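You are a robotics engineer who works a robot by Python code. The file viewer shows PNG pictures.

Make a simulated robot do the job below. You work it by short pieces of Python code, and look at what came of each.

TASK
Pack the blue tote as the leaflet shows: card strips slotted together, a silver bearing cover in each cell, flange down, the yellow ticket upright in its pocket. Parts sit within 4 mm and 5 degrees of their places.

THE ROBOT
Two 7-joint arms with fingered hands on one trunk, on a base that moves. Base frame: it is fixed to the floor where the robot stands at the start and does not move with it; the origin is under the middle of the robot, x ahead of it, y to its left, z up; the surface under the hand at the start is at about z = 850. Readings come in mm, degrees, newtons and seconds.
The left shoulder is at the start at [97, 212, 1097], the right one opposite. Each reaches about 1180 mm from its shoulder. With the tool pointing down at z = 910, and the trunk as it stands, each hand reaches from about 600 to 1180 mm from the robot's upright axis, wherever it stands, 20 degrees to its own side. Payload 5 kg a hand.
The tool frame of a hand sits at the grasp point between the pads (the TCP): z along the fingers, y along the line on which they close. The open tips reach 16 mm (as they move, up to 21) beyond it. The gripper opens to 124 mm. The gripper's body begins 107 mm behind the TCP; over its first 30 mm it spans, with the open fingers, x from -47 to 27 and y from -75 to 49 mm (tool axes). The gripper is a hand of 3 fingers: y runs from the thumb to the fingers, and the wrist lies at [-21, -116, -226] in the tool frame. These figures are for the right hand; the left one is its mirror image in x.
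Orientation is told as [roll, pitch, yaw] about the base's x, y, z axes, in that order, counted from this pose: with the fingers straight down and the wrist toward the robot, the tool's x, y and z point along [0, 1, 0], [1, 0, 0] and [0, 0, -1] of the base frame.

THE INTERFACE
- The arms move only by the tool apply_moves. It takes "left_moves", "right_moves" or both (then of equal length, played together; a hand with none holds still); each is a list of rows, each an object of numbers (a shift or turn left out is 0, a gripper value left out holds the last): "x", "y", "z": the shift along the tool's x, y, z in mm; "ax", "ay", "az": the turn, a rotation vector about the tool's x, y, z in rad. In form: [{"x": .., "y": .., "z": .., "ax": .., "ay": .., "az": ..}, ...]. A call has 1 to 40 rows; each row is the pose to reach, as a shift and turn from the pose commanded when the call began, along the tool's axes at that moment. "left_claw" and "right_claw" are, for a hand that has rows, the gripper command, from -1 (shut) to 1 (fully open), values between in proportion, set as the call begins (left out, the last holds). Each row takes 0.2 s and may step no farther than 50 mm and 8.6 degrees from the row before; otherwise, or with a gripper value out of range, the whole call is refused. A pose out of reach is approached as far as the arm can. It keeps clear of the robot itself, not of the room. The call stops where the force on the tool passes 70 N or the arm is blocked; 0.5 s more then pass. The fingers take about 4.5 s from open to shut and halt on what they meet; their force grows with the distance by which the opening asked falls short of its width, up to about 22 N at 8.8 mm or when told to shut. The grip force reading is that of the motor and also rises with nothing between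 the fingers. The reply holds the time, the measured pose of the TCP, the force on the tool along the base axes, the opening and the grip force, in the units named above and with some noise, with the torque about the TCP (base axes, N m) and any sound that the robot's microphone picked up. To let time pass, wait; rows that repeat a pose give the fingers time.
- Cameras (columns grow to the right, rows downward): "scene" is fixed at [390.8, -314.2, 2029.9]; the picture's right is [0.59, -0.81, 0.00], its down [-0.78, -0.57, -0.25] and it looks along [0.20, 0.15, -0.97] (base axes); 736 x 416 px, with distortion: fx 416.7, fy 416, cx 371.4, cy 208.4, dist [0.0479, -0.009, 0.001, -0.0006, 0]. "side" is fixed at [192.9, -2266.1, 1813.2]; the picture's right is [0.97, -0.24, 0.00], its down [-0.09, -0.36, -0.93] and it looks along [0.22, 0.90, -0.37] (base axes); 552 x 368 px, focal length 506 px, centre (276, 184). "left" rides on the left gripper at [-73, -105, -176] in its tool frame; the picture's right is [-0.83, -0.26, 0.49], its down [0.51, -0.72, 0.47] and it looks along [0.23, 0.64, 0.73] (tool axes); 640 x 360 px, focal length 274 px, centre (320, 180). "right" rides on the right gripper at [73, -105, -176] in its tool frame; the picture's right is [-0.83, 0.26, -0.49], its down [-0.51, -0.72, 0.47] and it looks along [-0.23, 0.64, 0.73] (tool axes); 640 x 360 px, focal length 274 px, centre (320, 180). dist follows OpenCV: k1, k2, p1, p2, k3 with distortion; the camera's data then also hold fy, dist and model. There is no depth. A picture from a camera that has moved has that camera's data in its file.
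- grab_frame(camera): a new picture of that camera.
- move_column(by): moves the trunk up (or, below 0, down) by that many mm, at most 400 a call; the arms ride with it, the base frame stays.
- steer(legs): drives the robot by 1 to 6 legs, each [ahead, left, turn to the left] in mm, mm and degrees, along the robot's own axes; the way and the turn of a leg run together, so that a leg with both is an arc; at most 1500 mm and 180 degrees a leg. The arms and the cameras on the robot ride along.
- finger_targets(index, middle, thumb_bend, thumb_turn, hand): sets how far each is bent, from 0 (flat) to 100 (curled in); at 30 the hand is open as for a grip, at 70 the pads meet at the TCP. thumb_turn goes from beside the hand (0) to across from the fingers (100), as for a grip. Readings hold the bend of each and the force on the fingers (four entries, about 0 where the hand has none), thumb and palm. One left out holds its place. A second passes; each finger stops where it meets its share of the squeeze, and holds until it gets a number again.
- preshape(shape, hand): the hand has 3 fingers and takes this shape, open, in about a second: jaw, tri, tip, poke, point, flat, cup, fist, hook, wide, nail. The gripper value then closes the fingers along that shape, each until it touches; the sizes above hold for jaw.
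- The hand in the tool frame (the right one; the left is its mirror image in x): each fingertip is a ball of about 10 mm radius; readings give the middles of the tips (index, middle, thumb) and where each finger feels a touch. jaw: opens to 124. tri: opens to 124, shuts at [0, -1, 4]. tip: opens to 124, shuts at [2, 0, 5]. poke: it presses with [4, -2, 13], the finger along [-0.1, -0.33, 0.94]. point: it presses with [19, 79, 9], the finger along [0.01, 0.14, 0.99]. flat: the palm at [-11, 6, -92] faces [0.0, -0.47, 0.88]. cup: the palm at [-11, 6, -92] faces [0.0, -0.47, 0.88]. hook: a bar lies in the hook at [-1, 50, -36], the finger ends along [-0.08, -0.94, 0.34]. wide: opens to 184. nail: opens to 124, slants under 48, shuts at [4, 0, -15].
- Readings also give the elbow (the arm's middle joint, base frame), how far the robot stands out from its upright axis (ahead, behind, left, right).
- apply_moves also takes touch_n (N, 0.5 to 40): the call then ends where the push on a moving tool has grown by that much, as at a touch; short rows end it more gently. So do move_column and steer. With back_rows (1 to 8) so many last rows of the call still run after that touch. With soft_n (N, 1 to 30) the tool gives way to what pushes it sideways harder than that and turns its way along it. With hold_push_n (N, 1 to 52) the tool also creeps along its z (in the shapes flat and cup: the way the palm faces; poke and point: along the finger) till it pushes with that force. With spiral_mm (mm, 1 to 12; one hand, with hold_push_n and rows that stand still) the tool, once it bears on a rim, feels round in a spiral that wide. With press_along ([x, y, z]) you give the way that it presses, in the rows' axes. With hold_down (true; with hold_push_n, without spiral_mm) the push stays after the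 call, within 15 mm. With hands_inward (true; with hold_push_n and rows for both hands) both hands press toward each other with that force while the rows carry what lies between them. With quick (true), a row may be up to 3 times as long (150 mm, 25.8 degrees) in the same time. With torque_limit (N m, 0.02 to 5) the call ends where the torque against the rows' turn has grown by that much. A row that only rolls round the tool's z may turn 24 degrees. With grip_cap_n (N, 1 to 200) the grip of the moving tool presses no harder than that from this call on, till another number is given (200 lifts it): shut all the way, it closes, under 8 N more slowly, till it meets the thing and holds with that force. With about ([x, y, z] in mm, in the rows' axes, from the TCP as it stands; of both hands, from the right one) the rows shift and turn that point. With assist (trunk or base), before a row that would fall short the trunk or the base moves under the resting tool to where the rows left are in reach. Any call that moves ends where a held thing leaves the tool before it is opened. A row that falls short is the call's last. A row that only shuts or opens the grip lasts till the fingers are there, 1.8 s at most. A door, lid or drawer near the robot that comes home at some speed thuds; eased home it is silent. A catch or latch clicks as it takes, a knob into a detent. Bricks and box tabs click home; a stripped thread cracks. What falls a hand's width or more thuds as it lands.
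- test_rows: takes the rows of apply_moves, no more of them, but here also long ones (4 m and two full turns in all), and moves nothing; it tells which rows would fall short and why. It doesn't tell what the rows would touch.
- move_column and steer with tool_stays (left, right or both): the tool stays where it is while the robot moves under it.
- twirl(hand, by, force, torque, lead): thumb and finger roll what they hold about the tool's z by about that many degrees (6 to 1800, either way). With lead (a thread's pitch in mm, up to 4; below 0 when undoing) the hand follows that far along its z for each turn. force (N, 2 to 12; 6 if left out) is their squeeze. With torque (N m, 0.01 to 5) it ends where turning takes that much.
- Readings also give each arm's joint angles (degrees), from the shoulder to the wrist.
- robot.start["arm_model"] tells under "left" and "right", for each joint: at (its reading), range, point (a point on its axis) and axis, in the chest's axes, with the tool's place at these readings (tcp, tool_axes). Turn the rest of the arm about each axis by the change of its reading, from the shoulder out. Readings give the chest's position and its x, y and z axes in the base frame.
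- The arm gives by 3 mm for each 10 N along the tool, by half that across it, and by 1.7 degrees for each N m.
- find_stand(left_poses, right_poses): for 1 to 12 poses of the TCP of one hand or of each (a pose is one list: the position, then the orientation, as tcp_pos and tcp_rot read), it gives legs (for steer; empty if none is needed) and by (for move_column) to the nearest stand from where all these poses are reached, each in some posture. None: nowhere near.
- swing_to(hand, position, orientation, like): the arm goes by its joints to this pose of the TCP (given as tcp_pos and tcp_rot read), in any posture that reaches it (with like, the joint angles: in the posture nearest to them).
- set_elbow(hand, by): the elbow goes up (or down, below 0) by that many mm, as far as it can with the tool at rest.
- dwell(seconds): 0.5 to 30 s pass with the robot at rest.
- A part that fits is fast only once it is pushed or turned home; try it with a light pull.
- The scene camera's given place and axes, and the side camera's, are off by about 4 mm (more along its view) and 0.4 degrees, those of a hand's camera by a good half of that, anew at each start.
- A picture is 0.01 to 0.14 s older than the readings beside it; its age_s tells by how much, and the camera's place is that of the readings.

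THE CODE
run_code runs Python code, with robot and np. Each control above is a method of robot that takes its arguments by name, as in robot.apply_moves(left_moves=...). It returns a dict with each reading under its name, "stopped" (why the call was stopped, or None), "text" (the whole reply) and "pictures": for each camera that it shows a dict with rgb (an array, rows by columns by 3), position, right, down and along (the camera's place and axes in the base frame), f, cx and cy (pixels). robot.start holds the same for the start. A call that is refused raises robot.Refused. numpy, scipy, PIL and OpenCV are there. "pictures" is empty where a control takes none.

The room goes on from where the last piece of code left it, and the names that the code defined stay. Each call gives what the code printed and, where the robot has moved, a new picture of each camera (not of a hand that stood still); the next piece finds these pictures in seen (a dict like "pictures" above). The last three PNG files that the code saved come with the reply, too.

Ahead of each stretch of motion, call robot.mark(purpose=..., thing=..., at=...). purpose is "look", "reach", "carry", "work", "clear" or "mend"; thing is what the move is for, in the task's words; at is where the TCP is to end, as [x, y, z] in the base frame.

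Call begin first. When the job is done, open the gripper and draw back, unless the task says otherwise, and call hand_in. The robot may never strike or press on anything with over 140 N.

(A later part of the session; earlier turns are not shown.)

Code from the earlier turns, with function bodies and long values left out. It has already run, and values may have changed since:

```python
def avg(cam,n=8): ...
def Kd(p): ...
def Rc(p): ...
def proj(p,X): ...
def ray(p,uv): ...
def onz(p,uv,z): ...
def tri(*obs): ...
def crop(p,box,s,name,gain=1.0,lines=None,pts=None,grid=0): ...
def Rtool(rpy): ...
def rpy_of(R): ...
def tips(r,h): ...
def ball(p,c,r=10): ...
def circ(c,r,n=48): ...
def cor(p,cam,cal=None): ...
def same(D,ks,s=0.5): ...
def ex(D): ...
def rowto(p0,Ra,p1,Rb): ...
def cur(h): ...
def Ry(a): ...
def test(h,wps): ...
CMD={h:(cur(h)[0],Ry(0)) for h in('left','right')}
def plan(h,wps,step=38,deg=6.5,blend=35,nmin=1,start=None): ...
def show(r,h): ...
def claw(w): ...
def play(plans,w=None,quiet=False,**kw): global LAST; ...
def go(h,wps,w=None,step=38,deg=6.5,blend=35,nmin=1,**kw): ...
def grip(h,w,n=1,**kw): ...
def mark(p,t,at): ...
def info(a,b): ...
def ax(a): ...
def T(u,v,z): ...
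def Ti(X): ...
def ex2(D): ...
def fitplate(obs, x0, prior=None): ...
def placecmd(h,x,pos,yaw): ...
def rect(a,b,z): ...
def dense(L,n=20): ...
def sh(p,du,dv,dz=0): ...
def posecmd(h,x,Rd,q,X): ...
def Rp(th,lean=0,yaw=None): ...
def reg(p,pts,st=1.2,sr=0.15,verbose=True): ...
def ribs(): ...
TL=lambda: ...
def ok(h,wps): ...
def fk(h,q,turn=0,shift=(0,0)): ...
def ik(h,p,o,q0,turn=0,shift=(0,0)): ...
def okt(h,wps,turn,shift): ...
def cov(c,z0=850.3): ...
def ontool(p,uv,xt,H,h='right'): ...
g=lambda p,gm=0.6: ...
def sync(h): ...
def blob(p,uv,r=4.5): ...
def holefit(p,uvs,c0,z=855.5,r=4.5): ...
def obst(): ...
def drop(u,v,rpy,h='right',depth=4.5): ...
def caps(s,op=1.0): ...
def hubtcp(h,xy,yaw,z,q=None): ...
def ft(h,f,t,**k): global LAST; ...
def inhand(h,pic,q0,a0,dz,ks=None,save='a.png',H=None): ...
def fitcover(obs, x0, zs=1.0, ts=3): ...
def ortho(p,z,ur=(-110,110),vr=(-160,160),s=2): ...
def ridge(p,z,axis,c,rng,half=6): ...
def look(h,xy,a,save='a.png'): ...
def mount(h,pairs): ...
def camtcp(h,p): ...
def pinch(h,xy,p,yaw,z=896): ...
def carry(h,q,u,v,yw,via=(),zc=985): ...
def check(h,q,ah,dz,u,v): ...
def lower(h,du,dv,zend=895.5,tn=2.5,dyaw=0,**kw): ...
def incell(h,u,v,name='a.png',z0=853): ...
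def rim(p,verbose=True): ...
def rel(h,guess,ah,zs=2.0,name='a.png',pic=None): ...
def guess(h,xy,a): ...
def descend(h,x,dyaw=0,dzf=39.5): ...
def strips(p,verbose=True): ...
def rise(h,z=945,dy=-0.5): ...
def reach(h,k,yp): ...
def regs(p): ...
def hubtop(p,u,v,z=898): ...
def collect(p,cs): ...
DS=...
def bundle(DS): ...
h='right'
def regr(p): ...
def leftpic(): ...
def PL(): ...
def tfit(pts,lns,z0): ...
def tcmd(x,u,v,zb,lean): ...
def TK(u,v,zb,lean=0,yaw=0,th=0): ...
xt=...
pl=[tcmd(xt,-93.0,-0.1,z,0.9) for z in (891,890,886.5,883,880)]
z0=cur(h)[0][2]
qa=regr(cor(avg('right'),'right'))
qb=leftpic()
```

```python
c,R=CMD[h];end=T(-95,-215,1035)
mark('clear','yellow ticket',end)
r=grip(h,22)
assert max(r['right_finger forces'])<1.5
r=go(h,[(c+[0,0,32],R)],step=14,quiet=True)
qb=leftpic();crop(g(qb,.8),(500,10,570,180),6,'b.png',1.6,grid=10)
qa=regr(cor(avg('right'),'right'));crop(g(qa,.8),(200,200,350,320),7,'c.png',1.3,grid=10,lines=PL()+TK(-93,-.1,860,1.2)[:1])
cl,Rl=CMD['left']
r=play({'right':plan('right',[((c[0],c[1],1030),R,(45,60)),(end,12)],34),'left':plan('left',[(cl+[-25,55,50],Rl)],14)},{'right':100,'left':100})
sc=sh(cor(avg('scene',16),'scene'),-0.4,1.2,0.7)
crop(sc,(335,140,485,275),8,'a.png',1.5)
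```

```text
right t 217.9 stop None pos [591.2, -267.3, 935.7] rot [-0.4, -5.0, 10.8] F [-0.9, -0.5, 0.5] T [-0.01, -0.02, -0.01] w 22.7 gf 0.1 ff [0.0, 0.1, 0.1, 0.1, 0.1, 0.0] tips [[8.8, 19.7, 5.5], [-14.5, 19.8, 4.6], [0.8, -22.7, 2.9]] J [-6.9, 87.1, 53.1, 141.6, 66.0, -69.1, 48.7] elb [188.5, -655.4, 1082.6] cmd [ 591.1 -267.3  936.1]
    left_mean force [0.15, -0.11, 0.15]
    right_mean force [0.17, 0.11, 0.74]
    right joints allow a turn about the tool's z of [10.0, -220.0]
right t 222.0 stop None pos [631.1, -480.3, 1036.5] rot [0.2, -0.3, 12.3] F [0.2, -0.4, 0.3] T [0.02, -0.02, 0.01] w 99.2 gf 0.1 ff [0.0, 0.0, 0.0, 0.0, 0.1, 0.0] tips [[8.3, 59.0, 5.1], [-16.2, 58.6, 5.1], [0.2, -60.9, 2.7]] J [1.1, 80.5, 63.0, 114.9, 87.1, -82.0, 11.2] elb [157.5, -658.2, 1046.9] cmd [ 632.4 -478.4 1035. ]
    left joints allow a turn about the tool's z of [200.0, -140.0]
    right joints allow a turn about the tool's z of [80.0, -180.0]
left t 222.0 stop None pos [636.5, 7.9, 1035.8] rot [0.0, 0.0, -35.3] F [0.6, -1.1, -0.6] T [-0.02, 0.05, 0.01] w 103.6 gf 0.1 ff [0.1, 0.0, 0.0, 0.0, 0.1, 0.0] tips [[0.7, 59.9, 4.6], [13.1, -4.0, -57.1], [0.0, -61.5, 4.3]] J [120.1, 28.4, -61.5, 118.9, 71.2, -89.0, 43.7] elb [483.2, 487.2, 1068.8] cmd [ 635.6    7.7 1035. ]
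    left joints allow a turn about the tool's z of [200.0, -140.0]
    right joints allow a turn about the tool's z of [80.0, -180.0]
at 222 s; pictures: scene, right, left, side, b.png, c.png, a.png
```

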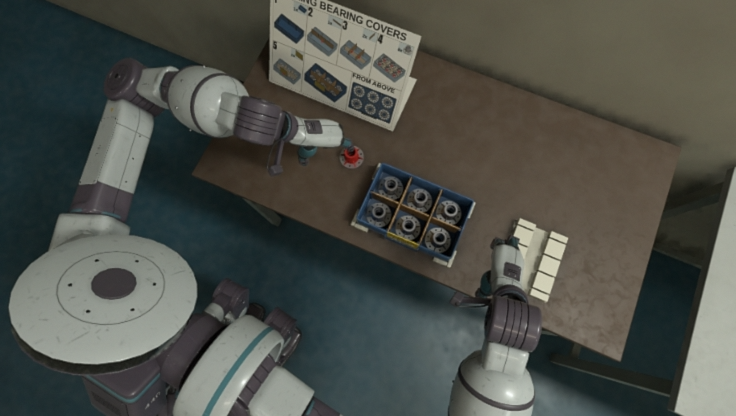

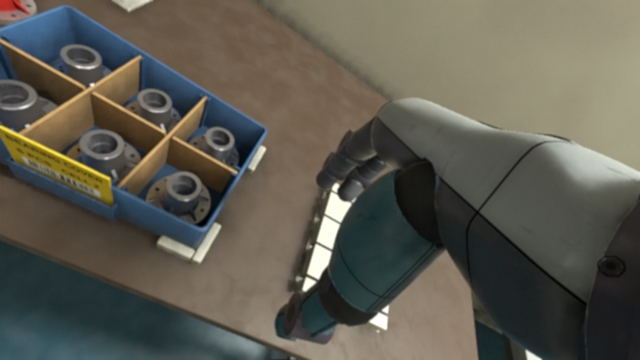

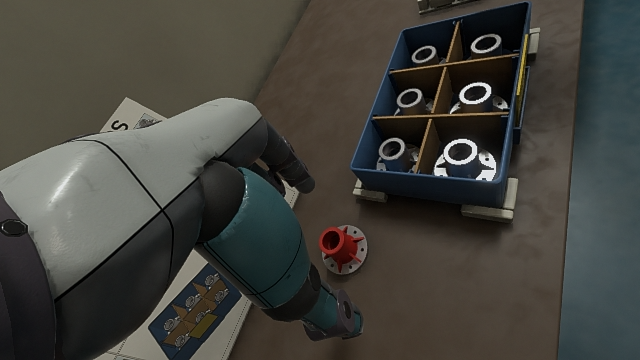

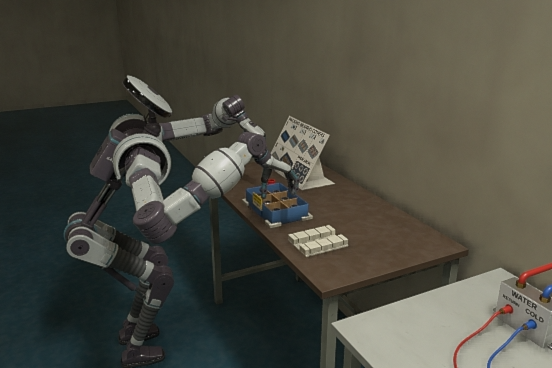

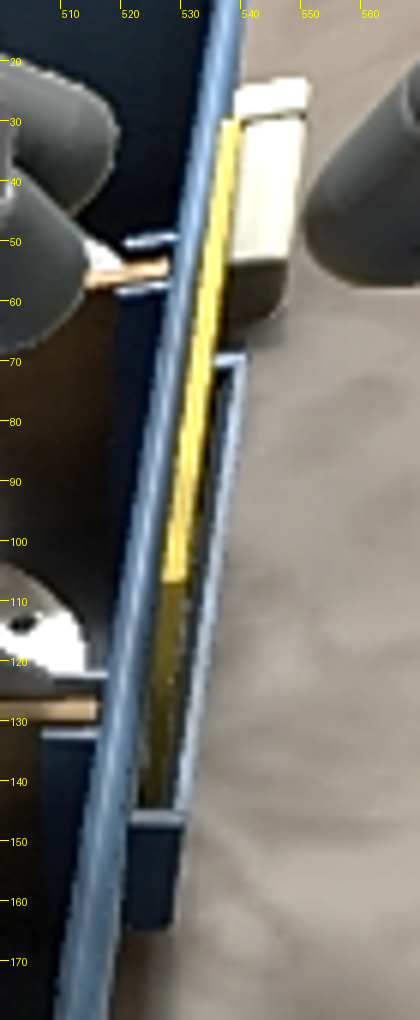

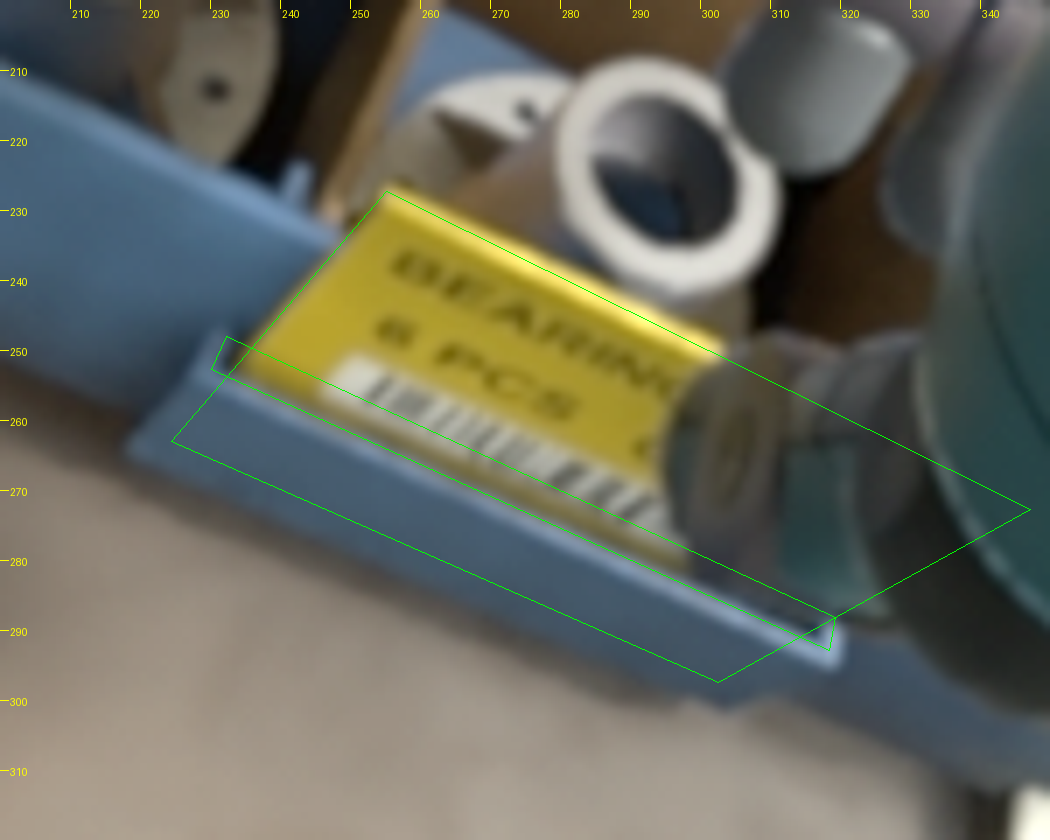

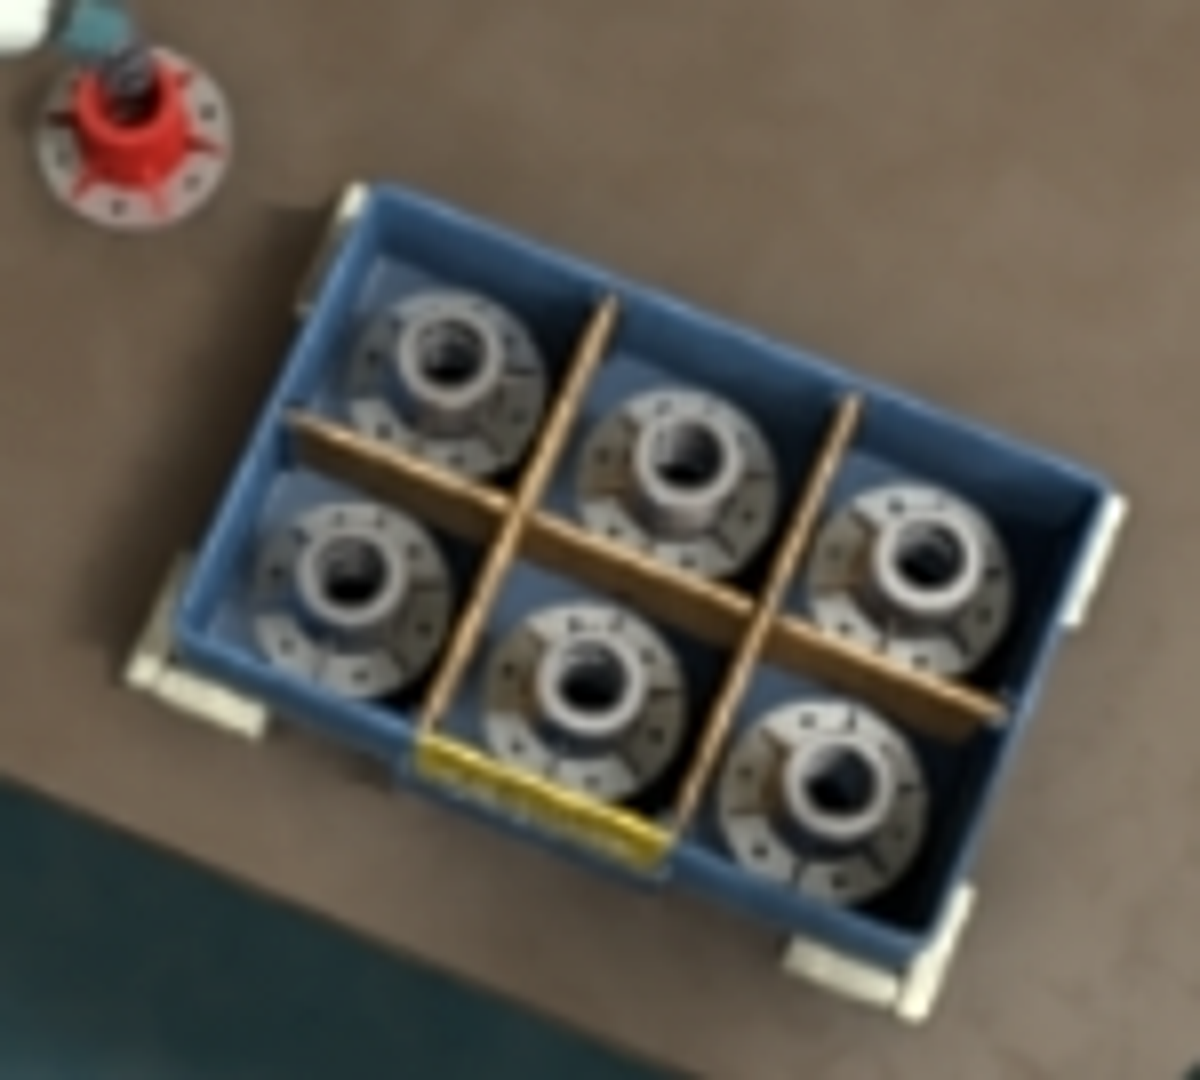

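```python
fa=regs(cor(avg('right'),'right'));fb=regs(cor(avg('left'),'left'))
xb=bundle(DS+[collect(fa,[0,1,2,3,5]),collect(fb,range(6))])
print('ticket top ends',Ti(onz(qb,(528.9,107),940)),Ti(onz(qb,(538.6,29.8),940)))
crop(g(fa,.8),(0,0,290,280),4,'a.png',1.3,lines=PL()+TK(-93,-.1,860,1.2)[:1])
crop(g(fb,.8),(470,10,560,160),7,'b.png',1.6,lines=TK(-93,-.1,860,1.2)[:1])
```

```text
rms 0.3648218610493066
{(-44.3, -92): array([2. , 0.7]), (44.3, -92): array([-0.1,  1.4]), (-44.3, 0): array([ 1. , -0.1]), (44.3, 0): array([ 0.1, -0.7]), (-44.3, 92): array([ 2.4, -1.1]), (44.3, 92): array([ 1.2, -1.5])}
hz,long,slope,sR,slope,sL,slope,hu,hv [ 1.7 -0.9  0.  -0.3 -0.1  0.   0.1  0.4  0. ]
[[ 0.3  0.1 -0.9  0.   0.  -0.1]
 [-0.1  0.7 -0.4 -0.1  0.  -0.1]
 [ 0.8 -0.  -0.7  0.   0.1  0. ]
 [ 2.1  0.6 -0.5 -0.2  0.3 -0.1]
 [ 1.   0.5 -0.5 -0.1  0.2 -0.1]
 [ 0.1  0.2  0.5  0.   0.1 -0.1]
 [ 0.2 -0.3  0.   0.1  0.  -0.1]
 [ 0.1 -0.4  0.4  0.1  0.1  0. ]
 [ 0.3 -0.5 -0.5  0.   0.1  0.1]
 [ 1.  -0.9 -0.1  0.1  0.2  0. ]
 [ 0.  -0.6  0.1  0.1  0.1  0. ]
 [ 3.4  1.9 -1.  -0.1  0.4 -0.1]
 [-0.2 -0.8  1.4  0.2  0.1  0.1]]
ticket top ends [-92.9  44.7 940. ] [-91.7 -46.1 940. ]
at 222 s; pictures: a.png, b.png
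```

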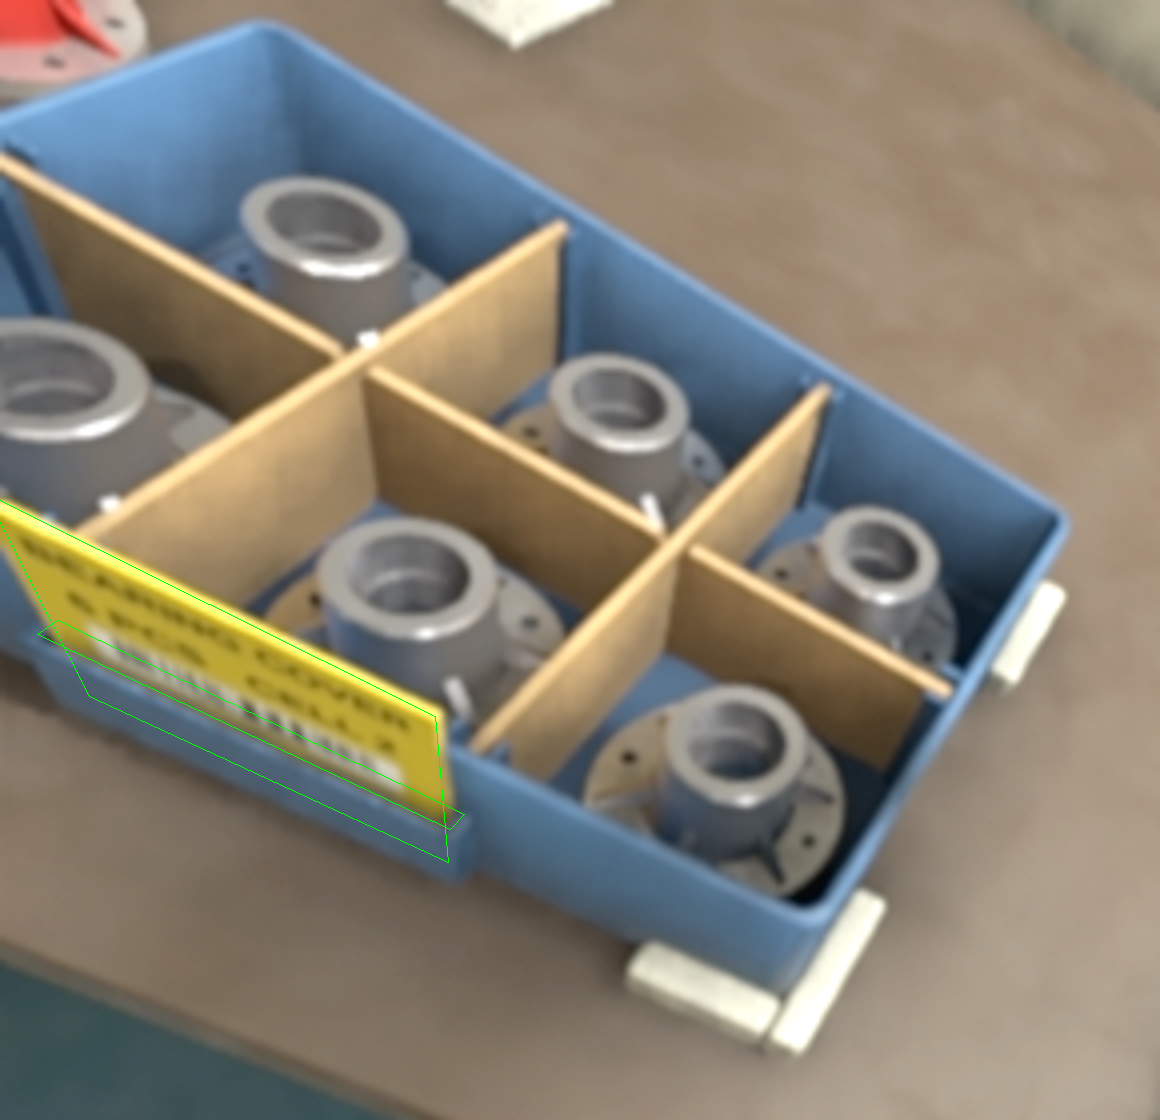

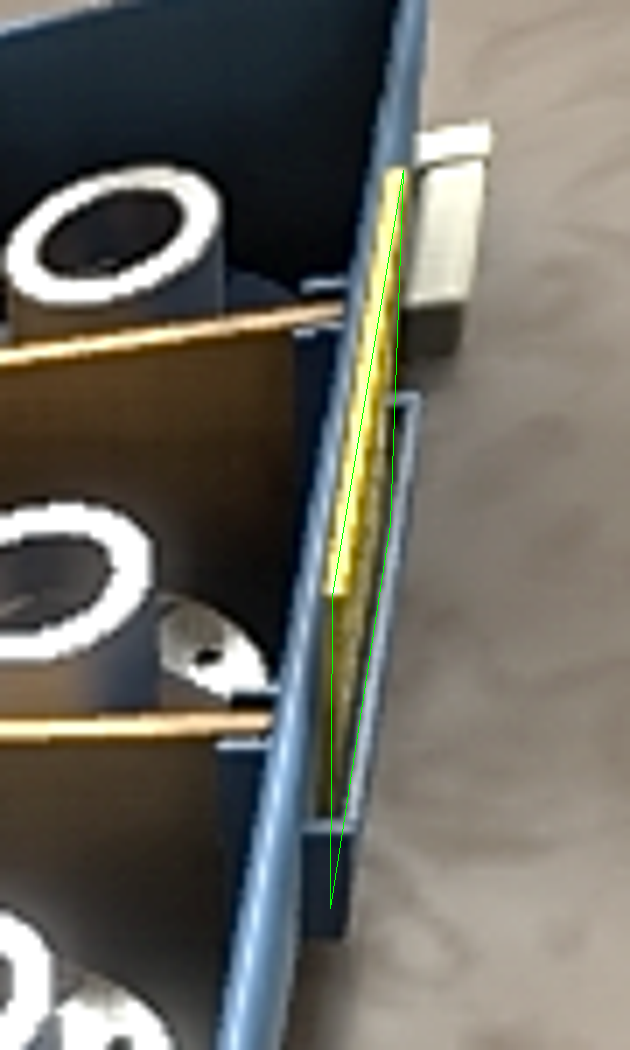

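Request:
hand_in()

```text
Handed in.
```

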